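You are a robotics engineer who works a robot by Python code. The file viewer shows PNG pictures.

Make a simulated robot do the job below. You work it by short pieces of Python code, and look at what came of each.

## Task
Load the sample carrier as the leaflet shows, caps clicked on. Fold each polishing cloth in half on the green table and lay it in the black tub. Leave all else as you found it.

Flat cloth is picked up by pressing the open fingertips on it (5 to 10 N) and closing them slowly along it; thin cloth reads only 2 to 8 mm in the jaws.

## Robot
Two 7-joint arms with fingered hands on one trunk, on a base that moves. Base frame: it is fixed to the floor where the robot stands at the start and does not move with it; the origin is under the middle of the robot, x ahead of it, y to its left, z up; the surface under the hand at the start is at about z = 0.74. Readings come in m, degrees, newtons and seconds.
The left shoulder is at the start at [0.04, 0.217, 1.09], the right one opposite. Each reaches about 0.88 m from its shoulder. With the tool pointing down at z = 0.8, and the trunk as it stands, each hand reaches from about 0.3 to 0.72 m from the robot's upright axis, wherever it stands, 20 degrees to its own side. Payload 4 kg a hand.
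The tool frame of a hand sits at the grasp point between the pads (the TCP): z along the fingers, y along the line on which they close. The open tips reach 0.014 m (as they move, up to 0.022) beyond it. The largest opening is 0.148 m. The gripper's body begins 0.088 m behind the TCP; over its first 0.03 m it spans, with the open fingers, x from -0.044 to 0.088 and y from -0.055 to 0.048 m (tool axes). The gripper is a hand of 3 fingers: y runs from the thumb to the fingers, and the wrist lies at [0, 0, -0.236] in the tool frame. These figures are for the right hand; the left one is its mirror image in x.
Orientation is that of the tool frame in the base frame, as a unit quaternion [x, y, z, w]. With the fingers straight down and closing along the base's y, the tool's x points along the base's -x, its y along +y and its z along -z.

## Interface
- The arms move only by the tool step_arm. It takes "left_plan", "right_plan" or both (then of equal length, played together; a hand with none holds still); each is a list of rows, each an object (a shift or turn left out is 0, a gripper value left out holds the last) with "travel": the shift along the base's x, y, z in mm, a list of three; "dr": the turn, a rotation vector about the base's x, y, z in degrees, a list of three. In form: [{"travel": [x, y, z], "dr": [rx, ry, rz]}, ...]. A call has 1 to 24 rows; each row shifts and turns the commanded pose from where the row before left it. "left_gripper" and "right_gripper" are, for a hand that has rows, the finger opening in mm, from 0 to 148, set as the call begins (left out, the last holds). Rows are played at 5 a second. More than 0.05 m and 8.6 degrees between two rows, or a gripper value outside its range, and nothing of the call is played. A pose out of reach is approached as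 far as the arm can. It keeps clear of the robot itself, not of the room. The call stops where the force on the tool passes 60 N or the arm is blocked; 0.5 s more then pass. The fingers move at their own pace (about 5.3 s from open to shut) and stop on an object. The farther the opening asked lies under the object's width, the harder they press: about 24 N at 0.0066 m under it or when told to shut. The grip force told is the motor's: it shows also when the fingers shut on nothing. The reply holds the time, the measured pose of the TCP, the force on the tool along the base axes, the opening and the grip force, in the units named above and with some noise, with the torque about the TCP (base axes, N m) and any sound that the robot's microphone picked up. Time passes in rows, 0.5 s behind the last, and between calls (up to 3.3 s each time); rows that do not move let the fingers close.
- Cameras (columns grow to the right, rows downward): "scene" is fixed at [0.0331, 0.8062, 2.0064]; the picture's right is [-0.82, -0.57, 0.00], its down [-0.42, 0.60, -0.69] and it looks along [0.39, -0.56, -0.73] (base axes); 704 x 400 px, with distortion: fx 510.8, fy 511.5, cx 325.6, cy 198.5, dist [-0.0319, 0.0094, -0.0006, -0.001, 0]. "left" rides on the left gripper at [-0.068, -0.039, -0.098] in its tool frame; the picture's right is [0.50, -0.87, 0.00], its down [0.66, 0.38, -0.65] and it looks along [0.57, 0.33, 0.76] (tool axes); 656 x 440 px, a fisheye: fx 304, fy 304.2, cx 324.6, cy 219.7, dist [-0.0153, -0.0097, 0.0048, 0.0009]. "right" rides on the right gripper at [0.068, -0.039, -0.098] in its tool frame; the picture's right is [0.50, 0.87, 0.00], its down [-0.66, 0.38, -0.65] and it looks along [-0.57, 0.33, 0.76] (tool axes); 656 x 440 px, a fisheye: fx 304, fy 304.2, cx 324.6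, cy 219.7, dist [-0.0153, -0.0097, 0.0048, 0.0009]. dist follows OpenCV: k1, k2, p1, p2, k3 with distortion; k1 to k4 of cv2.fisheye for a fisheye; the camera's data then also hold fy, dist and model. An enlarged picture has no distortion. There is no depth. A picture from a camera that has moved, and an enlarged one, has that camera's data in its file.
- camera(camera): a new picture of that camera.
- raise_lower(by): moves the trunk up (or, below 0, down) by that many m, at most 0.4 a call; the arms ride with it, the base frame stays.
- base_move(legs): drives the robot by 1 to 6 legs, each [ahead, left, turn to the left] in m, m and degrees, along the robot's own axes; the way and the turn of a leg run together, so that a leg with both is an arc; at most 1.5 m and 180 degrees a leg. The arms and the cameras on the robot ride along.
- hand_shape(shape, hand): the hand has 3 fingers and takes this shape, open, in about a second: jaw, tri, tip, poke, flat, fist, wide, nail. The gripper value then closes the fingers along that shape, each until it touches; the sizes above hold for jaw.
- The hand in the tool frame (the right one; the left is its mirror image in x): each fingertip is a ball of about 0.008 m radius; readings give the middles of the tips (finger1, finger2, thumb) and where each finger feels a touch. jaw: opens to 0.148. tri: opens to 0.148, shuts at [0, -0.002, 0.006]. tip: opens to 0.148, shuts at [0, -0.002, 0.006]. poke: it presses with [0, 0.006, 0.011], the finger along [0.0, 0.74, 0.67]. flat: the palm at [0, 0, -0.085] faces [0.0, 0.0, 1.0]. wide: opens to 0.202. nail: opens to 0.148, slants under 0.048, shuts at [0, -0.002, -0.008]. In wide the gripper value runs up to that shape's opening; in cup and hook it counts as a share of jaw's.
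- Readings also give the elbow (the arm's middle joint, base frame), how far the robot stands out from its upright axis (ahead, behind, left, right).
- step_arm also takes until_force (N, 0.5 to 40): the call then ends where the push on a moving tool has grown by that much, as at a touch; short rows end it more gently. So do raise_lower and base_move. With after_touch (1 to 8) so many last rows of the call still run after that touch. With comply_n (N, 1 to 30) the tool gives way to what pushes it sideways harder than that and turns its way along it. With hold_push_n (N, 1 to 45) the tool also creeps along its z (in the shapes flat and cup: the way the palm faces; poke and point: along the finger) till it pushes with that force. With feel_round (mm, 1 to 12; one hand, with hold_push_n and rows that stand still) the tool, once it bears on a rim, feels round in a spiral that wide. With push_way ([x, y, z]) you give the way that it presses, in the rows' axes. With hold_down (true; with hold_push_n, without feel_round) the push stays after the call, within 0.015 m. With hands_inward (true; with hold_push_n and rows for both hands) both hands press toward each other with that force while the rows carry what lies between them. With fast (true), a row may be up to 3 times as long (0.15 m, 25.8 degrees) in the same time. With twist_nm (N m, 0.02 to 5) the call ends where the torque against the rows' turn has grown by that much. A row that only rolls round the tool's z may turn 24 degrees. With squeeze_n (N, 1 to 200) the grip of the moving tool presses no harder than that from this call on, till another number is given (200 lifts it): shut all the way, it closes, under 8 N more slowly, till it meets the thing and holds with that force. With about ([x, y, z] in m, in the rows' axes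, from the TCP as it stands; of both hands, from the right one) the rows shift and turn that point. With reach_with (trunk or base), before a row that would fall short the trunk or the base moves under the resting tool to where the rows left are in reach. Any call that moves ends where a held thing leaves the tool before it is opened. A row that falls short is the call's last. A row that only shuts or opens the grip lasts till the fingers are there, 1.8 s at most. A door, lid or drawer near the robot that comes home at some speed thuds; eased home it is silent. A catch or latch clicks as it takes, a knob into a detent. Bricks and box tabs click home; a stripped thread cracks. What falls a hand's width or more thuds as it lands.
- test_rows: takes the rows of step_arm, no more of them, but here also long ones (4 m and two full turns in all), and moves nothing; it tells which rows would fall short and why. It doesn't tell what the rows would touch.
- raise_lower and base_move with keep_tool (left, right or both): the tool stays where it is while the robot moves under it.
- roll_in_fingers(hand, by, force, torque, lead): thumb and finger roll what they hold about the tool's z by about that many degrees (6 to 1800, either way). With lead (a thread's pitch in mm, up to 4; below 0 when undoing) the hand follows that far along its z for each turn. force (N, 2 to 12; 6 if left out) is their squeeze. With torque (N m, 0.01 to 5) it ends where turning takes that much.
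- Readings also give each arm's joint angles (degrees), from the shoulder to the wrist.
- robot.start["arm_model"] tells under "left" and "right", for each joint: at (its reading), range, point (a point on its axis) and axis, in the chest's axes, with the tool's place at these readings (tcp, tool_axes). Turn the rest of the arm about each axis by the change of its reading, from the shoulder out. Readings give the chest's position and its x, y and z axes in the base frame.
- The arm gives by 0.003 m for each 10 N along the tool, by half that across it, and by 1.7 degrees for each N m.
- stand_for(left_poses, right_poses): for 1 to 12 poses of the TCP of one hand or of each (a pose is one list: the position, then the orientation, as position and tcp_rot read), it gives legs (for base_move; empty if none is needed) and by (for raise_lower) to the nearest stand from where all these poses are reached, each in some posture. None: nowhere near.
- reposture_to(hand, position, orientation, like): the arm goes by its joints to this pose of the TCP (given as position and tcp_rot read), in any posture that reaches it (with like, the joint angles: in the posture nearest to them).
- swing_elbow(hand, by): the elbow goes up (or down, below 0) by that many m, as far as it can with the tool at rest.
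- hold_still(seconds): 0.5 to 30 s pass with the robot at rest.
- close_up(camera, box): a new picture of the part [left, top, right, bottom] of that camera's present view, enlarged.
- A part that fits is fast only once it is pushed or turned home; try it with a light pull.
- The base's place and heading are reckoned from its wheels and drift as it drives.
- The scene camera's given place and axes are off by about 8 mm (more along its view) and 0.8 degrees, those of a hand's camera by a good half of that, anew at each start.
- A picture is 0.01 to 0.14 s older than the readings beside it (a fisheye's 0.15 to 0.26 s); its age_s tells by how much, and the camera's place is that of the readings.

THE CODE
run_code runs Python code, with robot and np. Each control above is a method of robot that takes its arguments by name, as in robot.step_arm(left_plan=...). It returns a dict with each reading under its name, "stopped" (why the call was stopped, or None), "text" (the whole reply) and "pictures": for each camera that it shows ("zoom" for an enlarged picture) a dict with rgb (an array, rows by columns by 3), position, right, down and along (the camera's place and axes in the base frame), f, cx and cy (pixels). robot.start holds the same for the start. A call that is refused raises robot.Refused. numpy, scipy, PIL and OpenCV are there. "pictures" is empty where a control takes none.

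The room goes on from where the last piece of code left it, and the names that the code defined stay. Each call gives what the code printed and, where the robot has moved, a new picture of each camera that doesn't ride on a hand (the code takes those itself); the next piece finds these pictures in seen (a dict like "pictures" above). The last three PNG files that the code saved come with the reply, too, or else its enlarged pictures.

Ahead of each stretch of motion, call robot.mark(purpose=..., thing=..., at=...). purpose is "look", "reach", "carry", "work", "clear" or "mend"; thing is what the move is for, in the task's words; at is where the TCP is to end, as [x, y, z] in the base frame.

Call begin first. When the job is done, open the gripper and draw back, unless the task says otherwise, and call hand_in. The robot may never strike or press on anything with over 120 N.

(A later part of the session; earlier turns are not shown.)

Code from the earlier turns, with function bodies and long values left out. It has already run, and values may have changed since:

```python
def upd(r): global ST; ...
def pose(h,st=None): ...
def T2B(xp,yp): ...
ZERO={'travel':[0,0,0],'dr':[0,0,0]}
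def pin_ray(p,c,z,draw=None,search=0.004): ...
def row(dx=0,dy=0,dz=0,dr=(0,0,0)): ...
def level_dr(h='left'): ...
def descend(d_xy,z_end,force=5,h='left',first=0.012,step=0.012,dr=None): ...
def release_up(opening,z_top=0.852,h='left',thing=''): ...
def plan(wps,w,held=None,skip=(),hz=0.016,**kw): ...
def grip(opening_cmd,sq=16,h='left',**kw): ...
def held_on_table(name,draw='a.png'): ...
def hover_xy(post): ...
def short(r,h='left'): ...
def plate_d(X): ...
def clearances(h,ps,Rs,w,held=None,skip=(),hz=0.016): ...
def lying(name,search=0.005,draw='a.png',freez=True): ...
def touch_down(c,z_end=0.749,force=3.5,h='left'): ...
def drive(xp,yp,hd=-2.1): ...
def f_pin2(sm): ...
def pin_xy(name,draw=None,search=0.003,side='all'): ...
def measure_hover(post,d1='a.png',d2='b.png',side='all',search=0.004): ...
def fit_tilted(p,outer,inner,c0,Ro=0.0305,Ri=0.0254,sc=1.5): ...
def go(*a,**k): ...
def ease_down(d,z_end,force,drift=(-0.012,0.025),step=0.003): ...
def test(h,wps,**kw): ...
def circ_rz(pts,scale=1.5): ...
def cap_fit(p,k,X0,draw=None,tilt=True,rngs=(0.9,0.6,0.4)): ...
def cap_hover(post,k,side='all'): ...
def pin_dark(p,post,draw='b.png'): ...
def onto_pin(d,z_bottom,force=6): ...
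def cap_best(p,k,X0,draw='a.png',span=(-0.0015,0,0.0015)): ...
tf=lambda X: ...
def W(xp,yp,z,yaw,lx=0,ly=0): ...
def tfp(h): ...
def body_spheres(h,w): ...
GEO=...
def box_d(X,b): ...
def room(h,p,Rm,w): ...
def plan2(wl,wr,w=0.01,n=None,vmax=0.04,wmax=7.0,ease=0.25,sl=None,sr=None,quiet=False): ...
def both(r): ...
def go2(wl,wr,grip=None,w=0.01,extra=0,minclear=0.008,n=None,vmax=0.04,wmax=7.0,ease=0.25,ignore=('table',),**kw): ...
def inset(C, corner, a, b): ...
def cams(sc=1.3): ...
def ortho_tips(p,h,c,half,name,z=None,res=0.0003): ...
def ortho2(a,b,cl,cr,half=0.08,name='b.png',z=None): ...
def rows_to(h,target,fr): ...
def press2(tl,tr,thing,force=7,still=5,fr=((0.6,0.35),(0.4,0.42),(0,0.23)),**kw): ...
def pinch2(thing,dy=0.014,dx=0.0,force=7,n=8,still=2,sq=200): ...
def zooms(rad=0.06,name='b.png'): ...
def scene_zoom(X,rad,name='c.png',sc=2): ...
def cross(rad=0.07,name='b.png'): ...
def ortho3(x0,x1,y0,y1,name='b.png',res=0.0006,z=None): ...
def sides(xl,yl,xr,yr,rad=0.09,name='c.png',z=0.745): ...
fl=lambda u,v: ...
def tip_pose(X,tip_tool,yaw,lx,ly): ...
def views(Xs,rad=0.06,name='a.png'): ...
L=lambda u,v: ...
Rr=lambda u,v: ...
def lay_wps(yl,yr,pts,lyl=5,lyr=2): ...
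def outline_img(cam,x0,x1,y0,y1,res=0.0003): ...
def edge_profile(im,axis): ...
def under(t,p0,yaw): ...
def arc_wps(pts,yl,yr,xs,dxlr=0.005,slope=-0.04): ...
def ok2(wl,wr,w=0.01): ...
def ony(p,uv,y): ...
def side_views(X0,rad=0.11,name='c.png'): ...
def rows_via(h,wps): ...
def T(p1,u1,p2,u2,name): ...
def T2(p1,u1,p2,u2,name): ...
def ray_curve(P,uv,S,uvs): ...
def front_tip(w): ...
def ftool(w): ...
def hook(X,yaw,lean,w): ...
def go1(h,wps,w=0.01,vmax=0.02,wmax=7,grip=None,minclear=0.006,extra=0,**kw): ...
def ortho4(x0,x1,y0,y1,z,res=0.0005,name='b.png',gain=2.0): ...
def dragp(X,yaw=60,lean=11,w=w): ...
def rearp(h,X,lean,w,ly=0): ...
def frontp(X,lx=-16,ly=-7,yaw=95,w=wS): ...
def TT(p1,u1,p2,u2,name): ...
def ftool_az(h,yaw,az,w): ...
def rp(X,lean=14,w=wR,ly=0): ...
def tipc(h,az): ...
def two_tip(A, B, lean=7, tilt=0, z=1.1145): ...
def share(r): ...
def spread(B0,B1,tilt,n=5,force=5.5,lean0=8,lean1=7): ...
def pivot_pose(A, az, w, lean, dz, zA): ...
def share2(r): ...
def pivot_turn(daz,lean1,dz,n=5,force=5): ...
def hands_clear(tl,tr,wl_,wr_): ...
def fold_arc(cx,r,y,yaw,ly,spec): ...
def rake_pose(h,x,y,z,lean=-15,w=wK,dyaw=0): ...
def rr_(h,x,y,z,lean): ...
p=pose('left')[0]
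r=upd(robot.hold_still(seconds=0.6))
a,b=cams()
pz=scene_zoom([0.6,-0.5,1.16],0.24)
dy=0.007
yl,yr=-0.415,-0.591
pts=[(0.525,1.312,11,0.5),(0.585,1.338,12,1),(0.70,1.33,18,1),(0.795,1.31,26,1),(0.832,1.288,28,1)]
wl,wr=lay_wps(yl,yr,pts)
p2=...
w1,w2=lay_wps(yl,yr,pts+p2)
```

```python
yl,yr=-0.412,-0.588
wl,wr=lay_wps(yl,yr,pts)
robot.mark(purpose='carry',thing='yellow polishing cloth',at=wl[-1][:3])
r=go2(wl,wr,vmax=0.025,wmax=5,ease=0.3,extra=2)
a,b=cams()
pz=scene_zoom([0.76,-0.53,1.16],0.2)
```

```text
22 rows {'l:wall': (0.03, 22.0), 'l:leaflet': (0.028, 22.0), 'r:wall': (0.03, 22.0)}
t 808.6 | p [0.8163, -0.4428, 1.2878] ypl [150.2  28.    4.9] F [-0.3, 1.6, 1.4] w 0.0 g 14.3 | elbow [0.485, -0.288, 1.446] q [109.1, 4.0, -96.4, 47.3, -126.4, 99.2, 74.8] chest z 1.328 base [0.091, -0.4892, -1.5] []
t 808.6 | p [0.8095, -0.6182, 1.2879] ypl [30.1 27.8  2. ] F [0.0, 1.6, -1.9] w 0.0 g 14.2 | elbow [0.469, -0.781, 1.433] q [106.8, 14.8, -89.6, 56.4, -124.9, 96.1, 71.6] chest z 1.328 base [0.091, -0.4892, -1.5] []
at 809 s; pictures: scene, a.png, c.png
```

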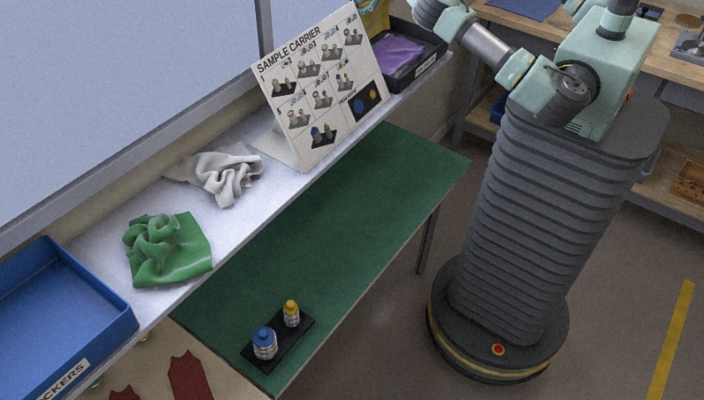

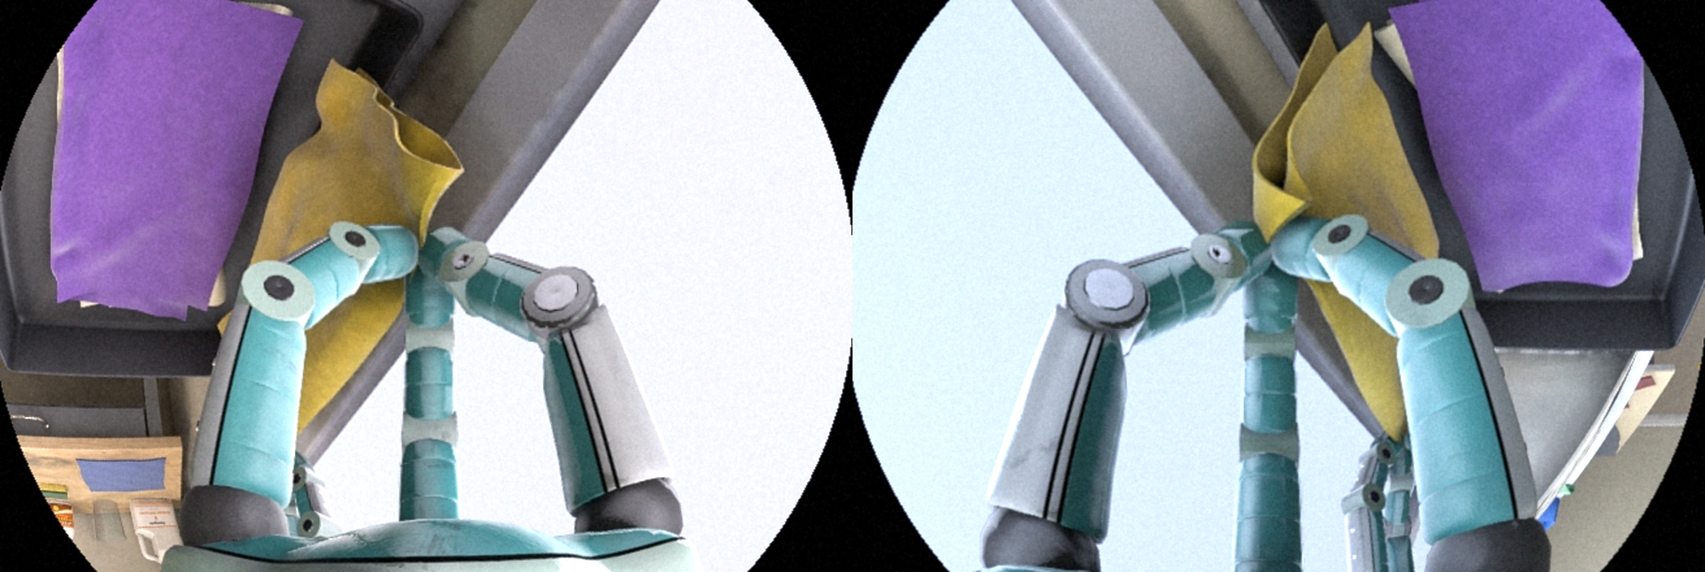

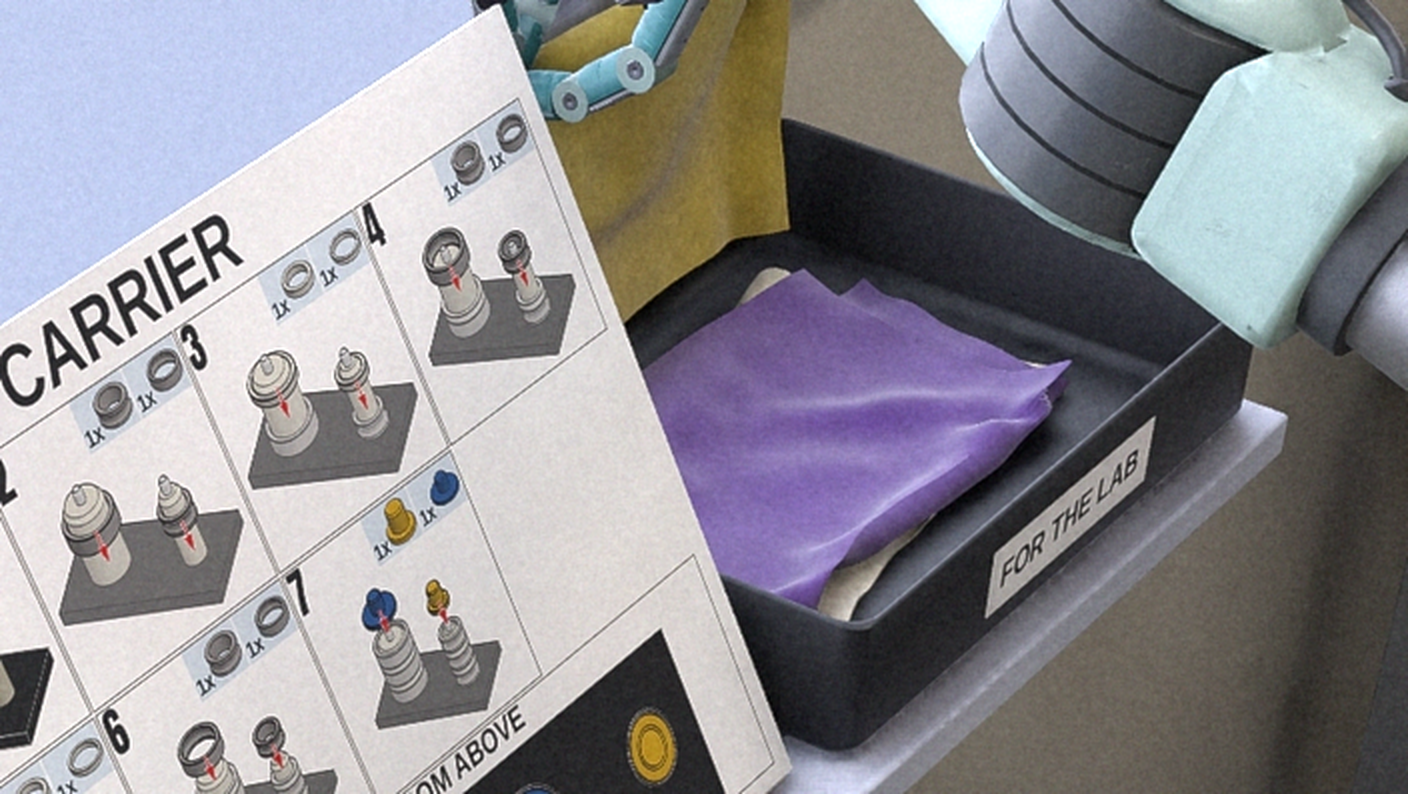

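```python
p2=[(0.828,1.268,27,1),(0.808,1.252,25,1),(0.772,1.241,21,1),(0.737,1.219,15,1),(0.708,1.188,7,1),(0.692,1.163,1,1),(0.683,1.147,-3,1)]
wl,wr=lay_wps(yl,yr,p2)
robot.mark(purpose='carry',thing='yellow polishing cloth',at=wl[-1][:3])
r=go2(wl,wr,vmax=0.013,wmax=3.2,extra=1,ease=0.15)
a,b=cams()
pa,pb,pc=ortho3(0.60,0.86,-0.72,-0.36,z=1.120,res=0.0006)
```

```text
20 rows {'l:shelf': (0.026, 20.0), 'l:wall': (0.029, 0.0), 'l:tub': (0.021, 20.0), 'l:leaflet': (0.024, 3.0), 'r:shelf': (0.026, 20.0), 'r:wall': (0.03, 0.0), 'r:tub': (0.021, 20.0)}
t 814.5 | p [0.6673, -0.4362, 1.1465] ypl [149.6  -3.2   5. ] F [0.1, 1.7, 0.7] w 0.0 g 14.0 | elbow [0.497, -0.239, 1.392] q [100.8, 11.7, -99.5, 68.4, -115.2, 113.6, 79.3] chest z 1.328 base [0.091, -0.4892, -1.5] []
t 814.5 | p [0.6604, -0.6126, 1.1467] ypl [29.9 -2.9  2.1] F [0.5, 0.7, 0.9] w 0.0 g 14.0 | elbow [0.47, -0.821, 1.378] q [98.4, 21.3, -94.4, 75.1, -114.7, 110.6, 76.4] chest z 1.328 base [0.091, -0.4892, -1.5] []
at 815 s; pictures: scene, a.png, b.png
```

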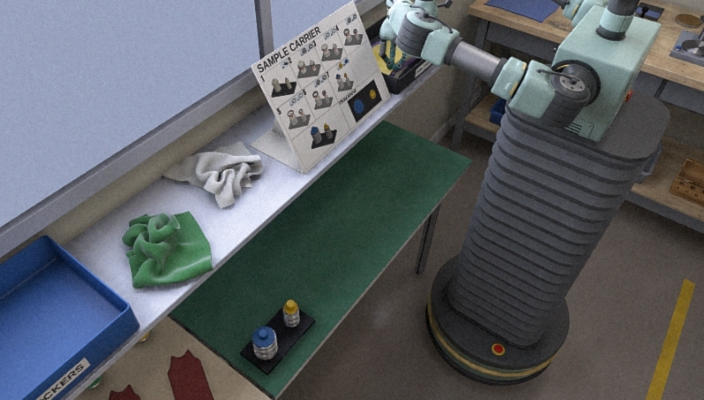

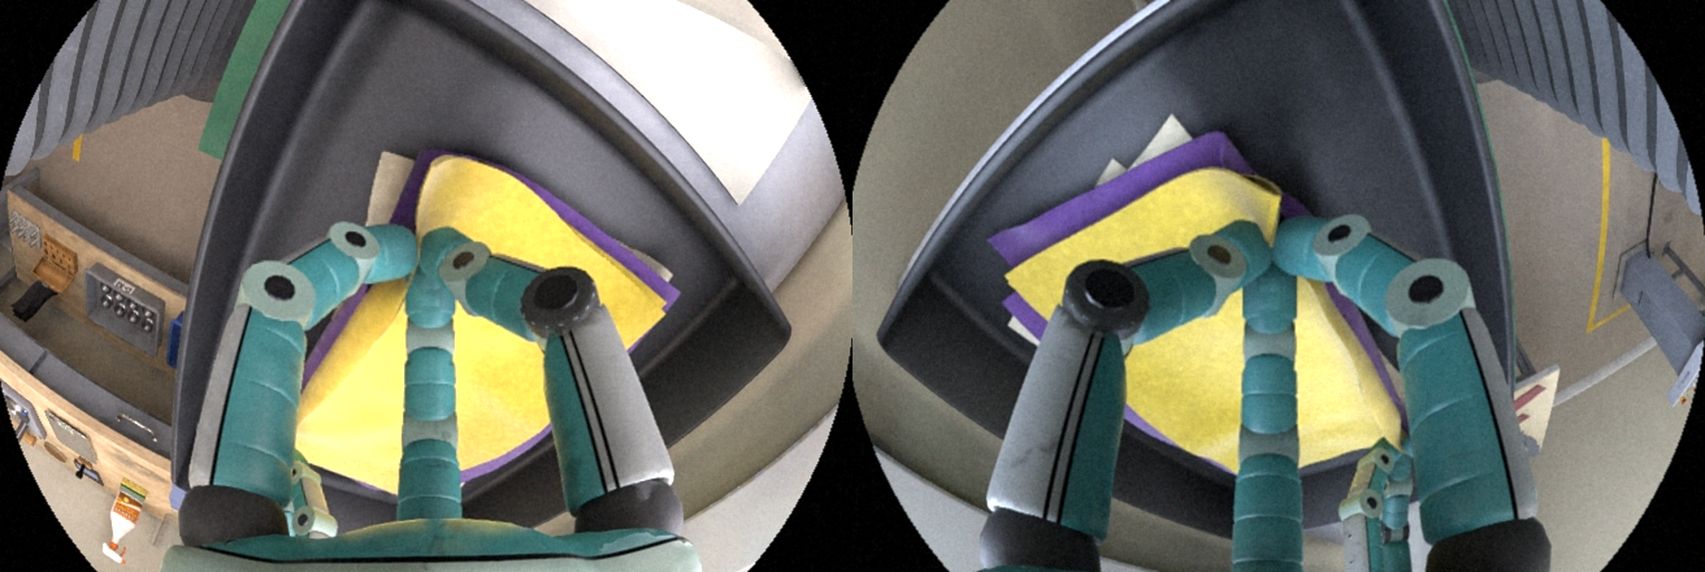

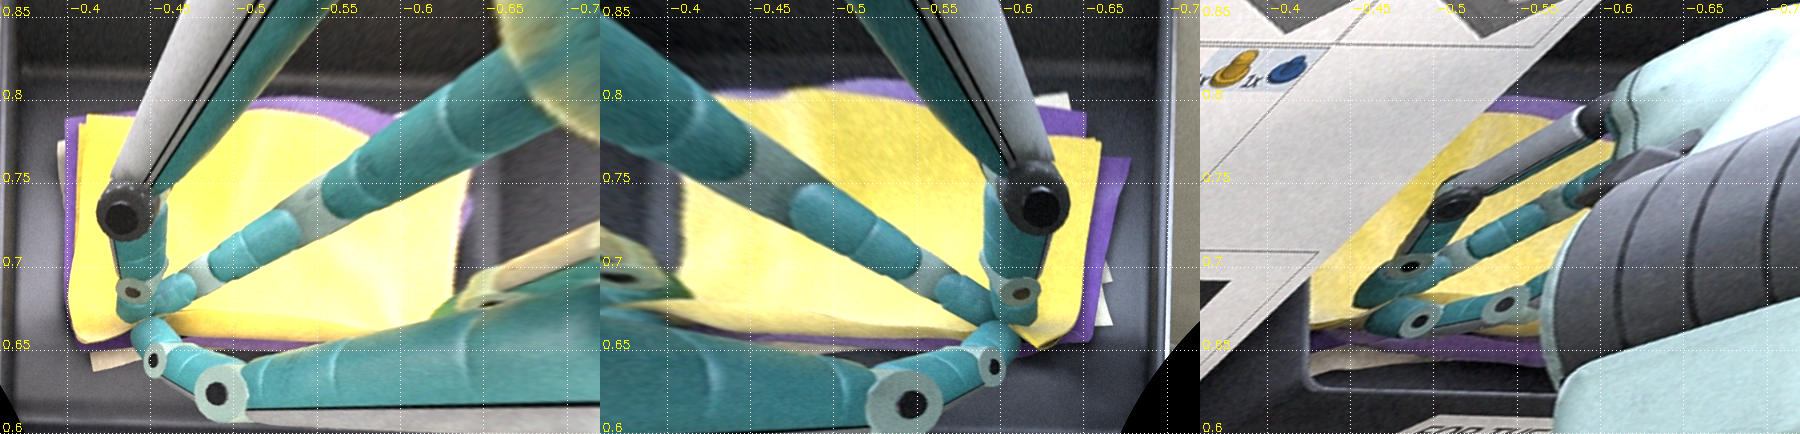

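```python
p=pose('left')[0]
robot.mark(purpose='clear',thing='yellow polishing cloth',at=[*T2B(0.675,yl),1.228])
rows=[ZERO]*4+[row(0.001,0,0.003)]
r=upd(robot.step_arm(left_plan=rows,right_plan=rows,left_gripper=40,right_gripper=40)); both(r)
wl,wr=lay_wps(yl,yr,[(0.686,1.172,-1,1),(0.685,1.208,3,0.8),(0.672,1.232,6,0.5)])
r=go2(wl,wr,w=0.040,vmax=0.02,wmax=4,minclear=0.005,extra=1)
a,b=cams()
pa,pb,pc=ortho3(0.60,0.86,-0.72,-0.36,z=1.120,res=0.0006)
```

```text
t 816.8 | p [0.668, -0.4363, 1.1494] ypl [149.6  -3.2   5. ] F [0.2, 1.6, 0.4] w 0.0422 g 0.0 | elbow [0.497, -0.239, 1.394] q [101.1, 11.6, -99.6, 68.1, -115.1, 113.9, 79.0] chest z 1.328 base [0.091, -0.4892, -1.5] []
t 816.8 | p [0.662, -0.6123, 1.1493] ypl [29.8 -2.9  2.1] F [0.4, 0.2, 0.2] w 0.0422 g 0.1 | elbow [0.471, -0.819, 1.38] q [98.7, 21.0, -94.5, 74.6, -114.5, 110.8, 76.0] chest z 1.328 base [0.091, -0.4892, -1.5] []
6 rows {'l:shelf': (0.027, 0.0), 'l:tub': (0.018, 0.0), 'l:leaflet': (0.036, 4.0), 'r:shelf': (0.028, 0.0), 'r:tub': (0.018, 0.0)}
t 818.6 | p [0.6561, -0.4361, 1.2328] ypl [150.5   6.1   2.5] F [-0.1, 1.6, 0.8] w 0.0422 g 0.0 | elbow [0.482, -0.208, 1.438] q [108.0, 16.5, -93.4, 79.7, -118.7, 115.7, 86.4] chest z 1.3285 base [0.091, -0.4892, -1.5] []
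t 818.6 | p [0.6495, -0.6122, 1.2325] ypl [29.9  6.1  1.2] F [0.3, 0.9, -0.3] w 0.0422 g 0.0 | elbow [0.452, -0.838, 1.431] q [107.3, 24.2, -92.2, 84.6, -116.5, 112.6, 82.0] chest z 1.3285 base [0.091, -0.4892, -1.5] []
at 819 s; pictures: scene, a.png, b.png
```

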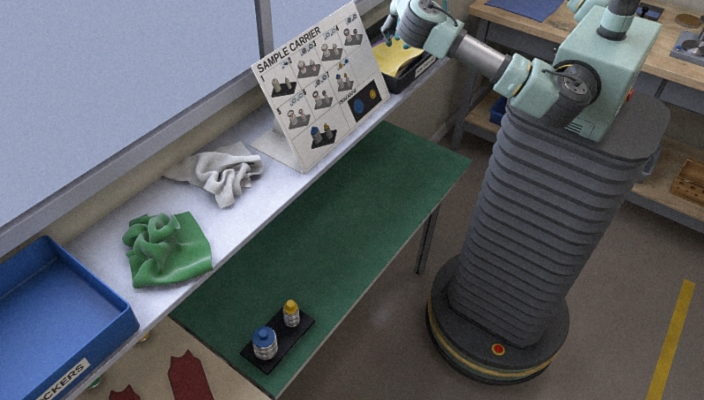

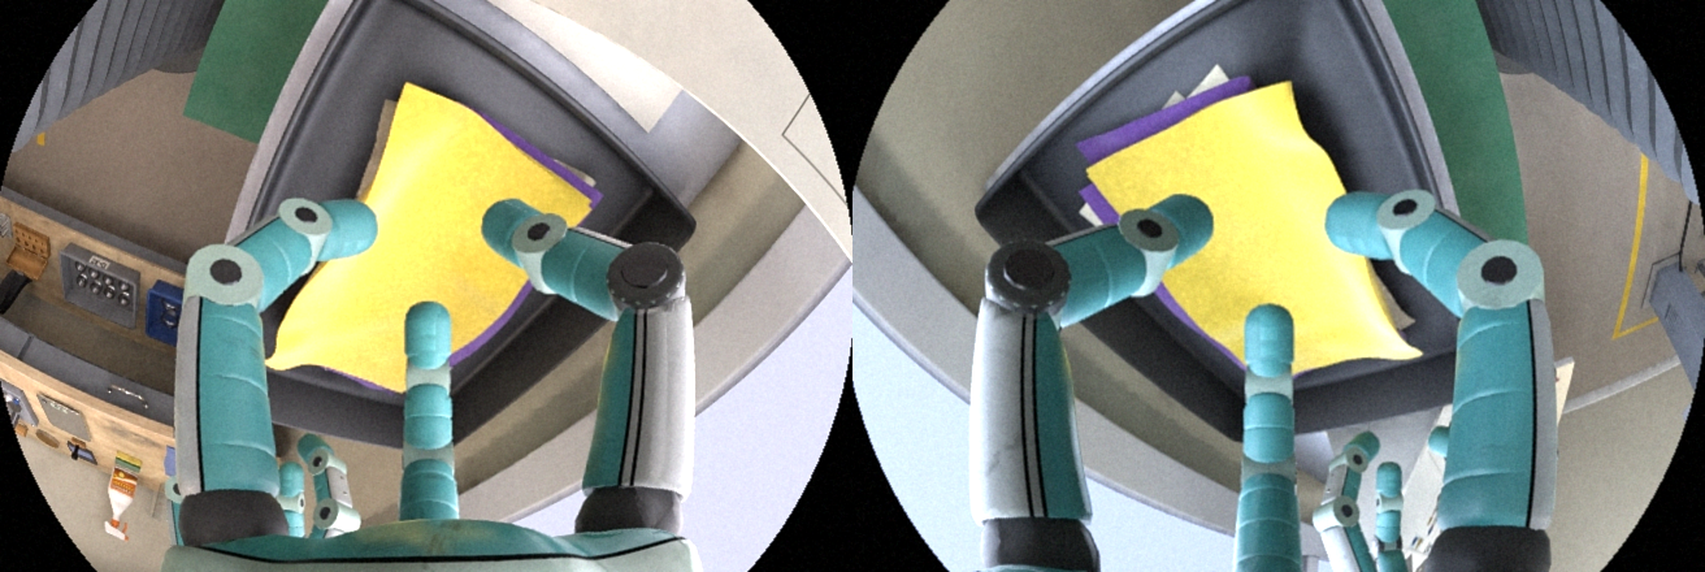

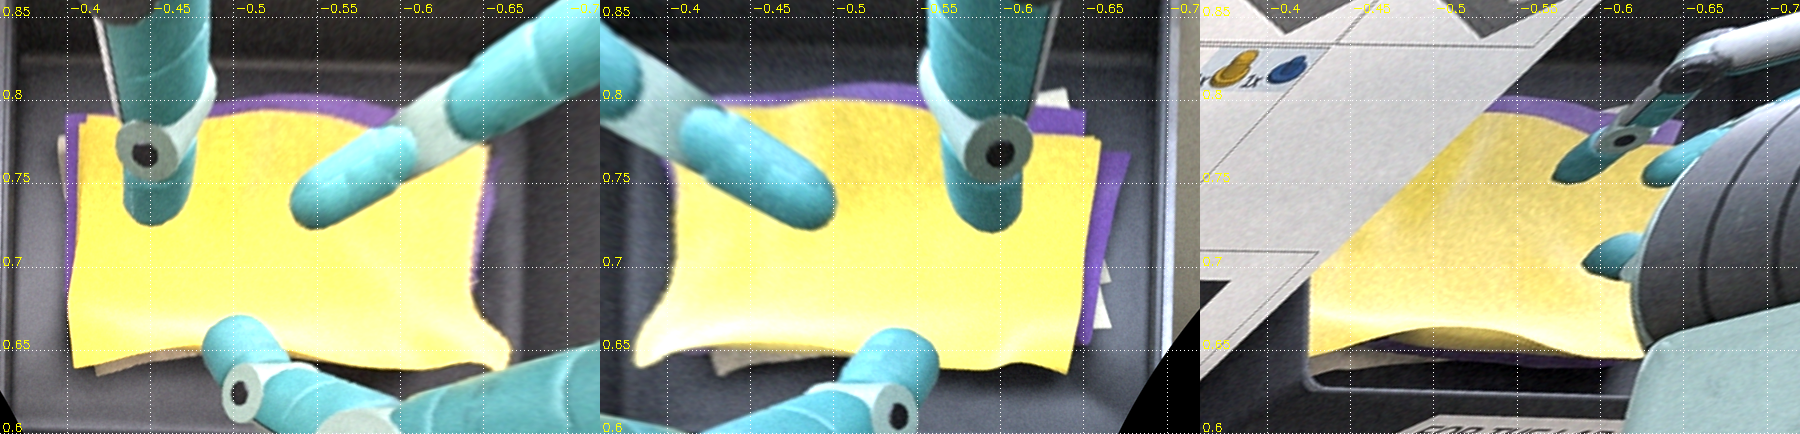

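```python
wl=[W(0.60,-0.410,1.235,149,9,1),W(0.495,-0.405,1.22,148,11,0)]; wr=[W(0.60,-0.590,1.235,29,9,0),W(0.495,-0.595,1.22,28,11,0)]
robot.mark(purpose='clear',thing='yellow polishing cloth',at=wl[-1][:3])
r=go2(wl,wr,w=0.06,grip=80,vmax=0.04,wmax=6)
try:
    print(r['text'][:1500])
except Exception as e:
    print(r)
cams()
scene_zoom([0.73,-0.53,1.12],0.2)
```

```text
6 rows {}
t 820.4 | p [0.4805, -0.423, 1.2196] ypl [147.9  10.8   0.1] F [0.1, 1.0, 0.2] w 0.0795 g 0.0 | elbow [0.468, -0.147, 1.427] q [106.0, 26.3, -82.0, 126.7, -120.0, 118.0, 120.8] chest z 1.3282 base [0.091, -0.4892, -1.5] []
t 820.4 | p [0.4737, -0.6134, 1.2195] ypl [28.1 11.  -0.2] F [-0.2, 1.3, -0.3] w 0.0795 g 0.0 | elbow [0.429, -0.89, 1.421] q [105.8, 33.1, -81.4, 130.1, -119.6, 118.0, 118.3] chest z 1.3282 base [0.091, -0.4892, -1.5] []
clock: 820.4
left_position: [0.4805, -0.423, 1.2196]
left_tcp_rot: [0.957, -0.275, 0.09, -0.027]
left_contact_force: [0.1, 1.0, 0.2]
left_torque: [-0.14, 0.06, -0.04]
left_width: 0.0795
left_grip_force: 0.0
left_shape: jaw
left_fingertips: [[-0.0418, 0.0234, 0.0054], [0.0417, 0.0241, 0.0057], [-0.0008, -0.0481, 0.0063]]
left_joint angles: [106.0, 26.3, -82.0, 126.7, -120.0, 118.0, 120.8]
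left_elbow: [0.468, -0.147, 1.427]
right_position: [0.4737, -0.6134, 1.2195]
right_tcp_rot: [-0.242, 0.966, -0.025, 0.093]
right_contact_force: [-0.2, 1.3, -0.3]
right_torque: [-0.21, -0.02, -0.02]
right_width: 0.0795
right_grip_force: 0.0
right_shape: jaw
right_fingertips: [[0.0404, 0.0241, 0.0058], [-0.0414, 0.0233, 0.0054], [-0.0002, -0.0482, 0.0061]]
right_joint angles: [105.8, 33.1, -81.4, 130.1, -119.6, 118.0, 118.3]
right_elbow: [0.429, -0.89, 1.421]
left joints allow a turn about the tool's z of: [300.0, -80.0]
right joints allow a turn about the tool's z of: [80.0, -300.0]
trunk travel left (down, up): [-0.499, 0.007]
robot x, y, heading: [0.091, -0.4892, -1.5]
stands out: [0.44, 0.28, 0.41, 0.46]
chest position: [0.0975, -0.4893, 1.3282]
chest axes: [[0.9996, -0.0281, -0.0044], [0.0281, 0.9996, 0.0002], [0.0044, -0.0003, 1.0]]
at 820 s; pictures: scene, a.png, c.png
```

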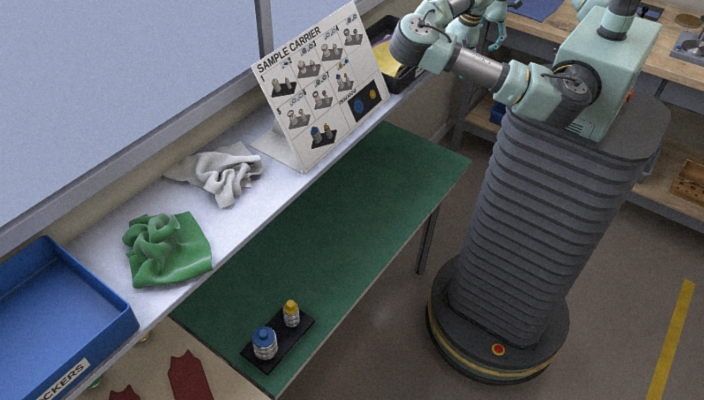

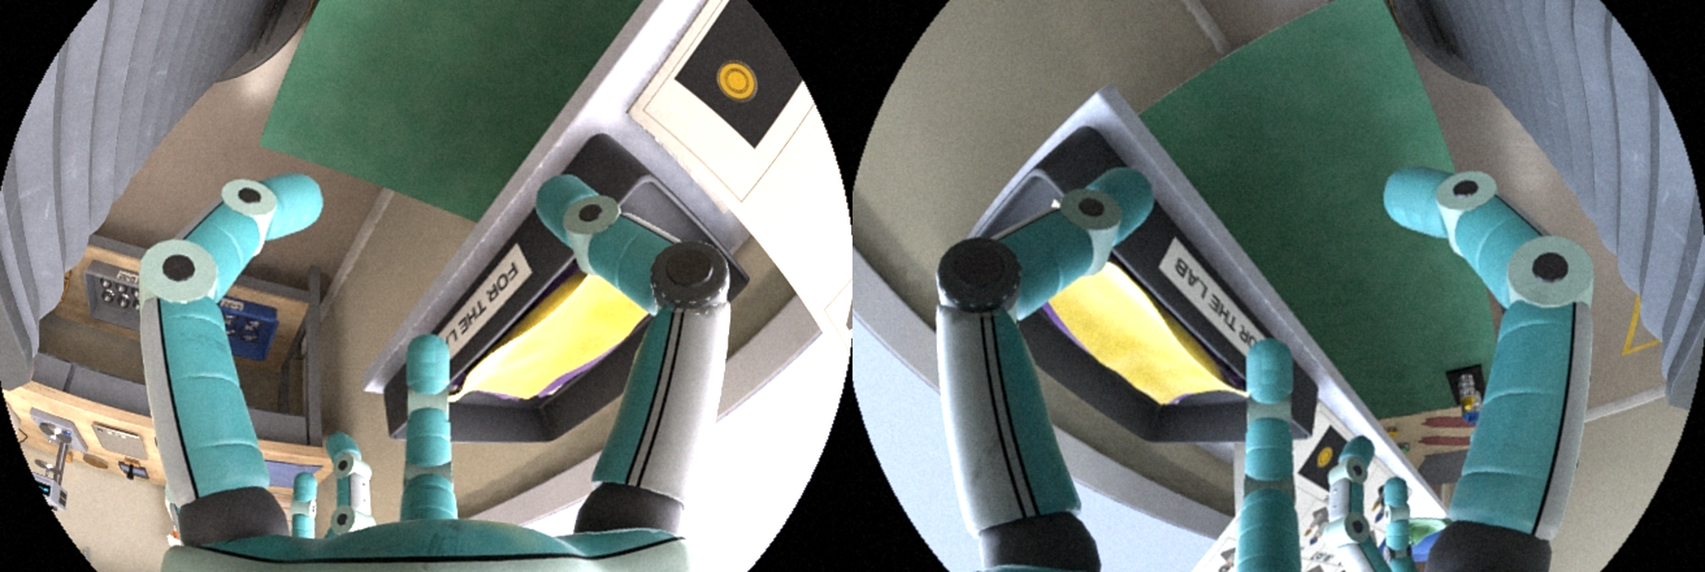

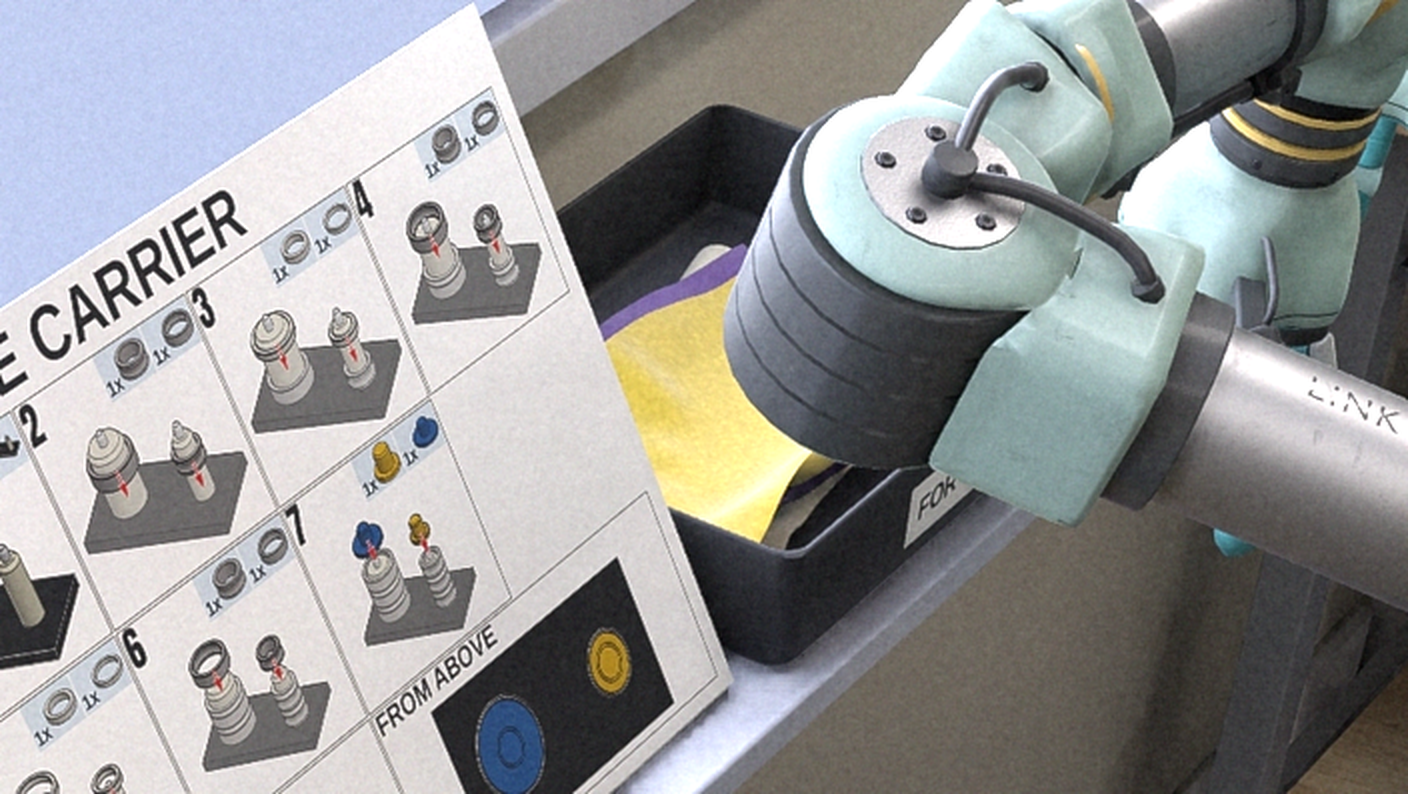

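```python
from PIL import Image
z=robot.close_up(camera='scene',box=[215,280,345,390])
Image.fromarray(np.asarray(z['pictures']['zoom']['rgb']).astype('uint8')).save('c.png')
z=robot.close_up(camera='scene',box=[240,0,420,180])
Image.fromarray(np.asarray(z['pictures']['zoom']['rgb']).astype('uint8')).save('b.png')
```

```text
at 820 s; pictures: c.png, b.png
```

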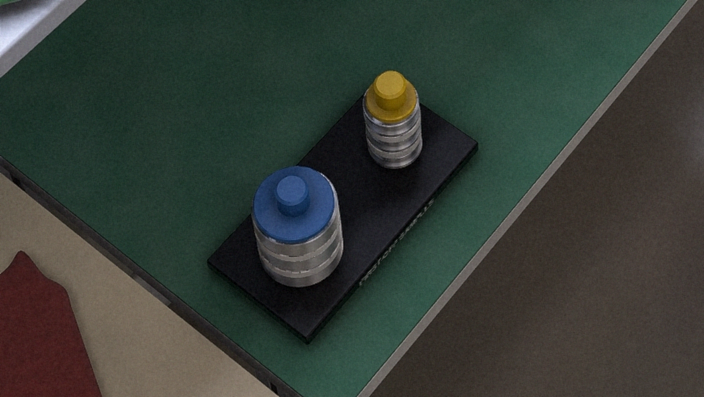

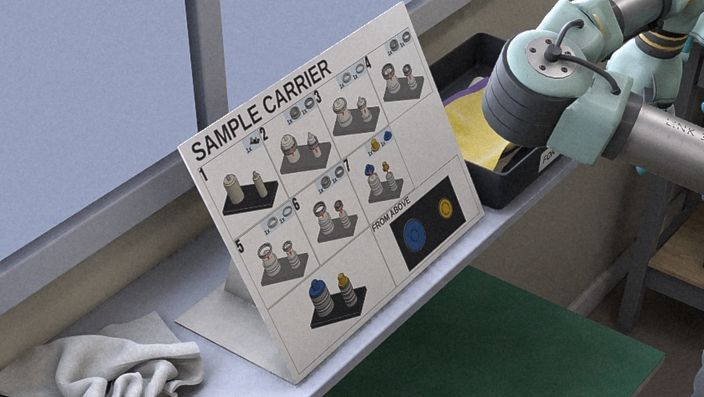

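Request:
hand_in()

```text
Handed in.
```

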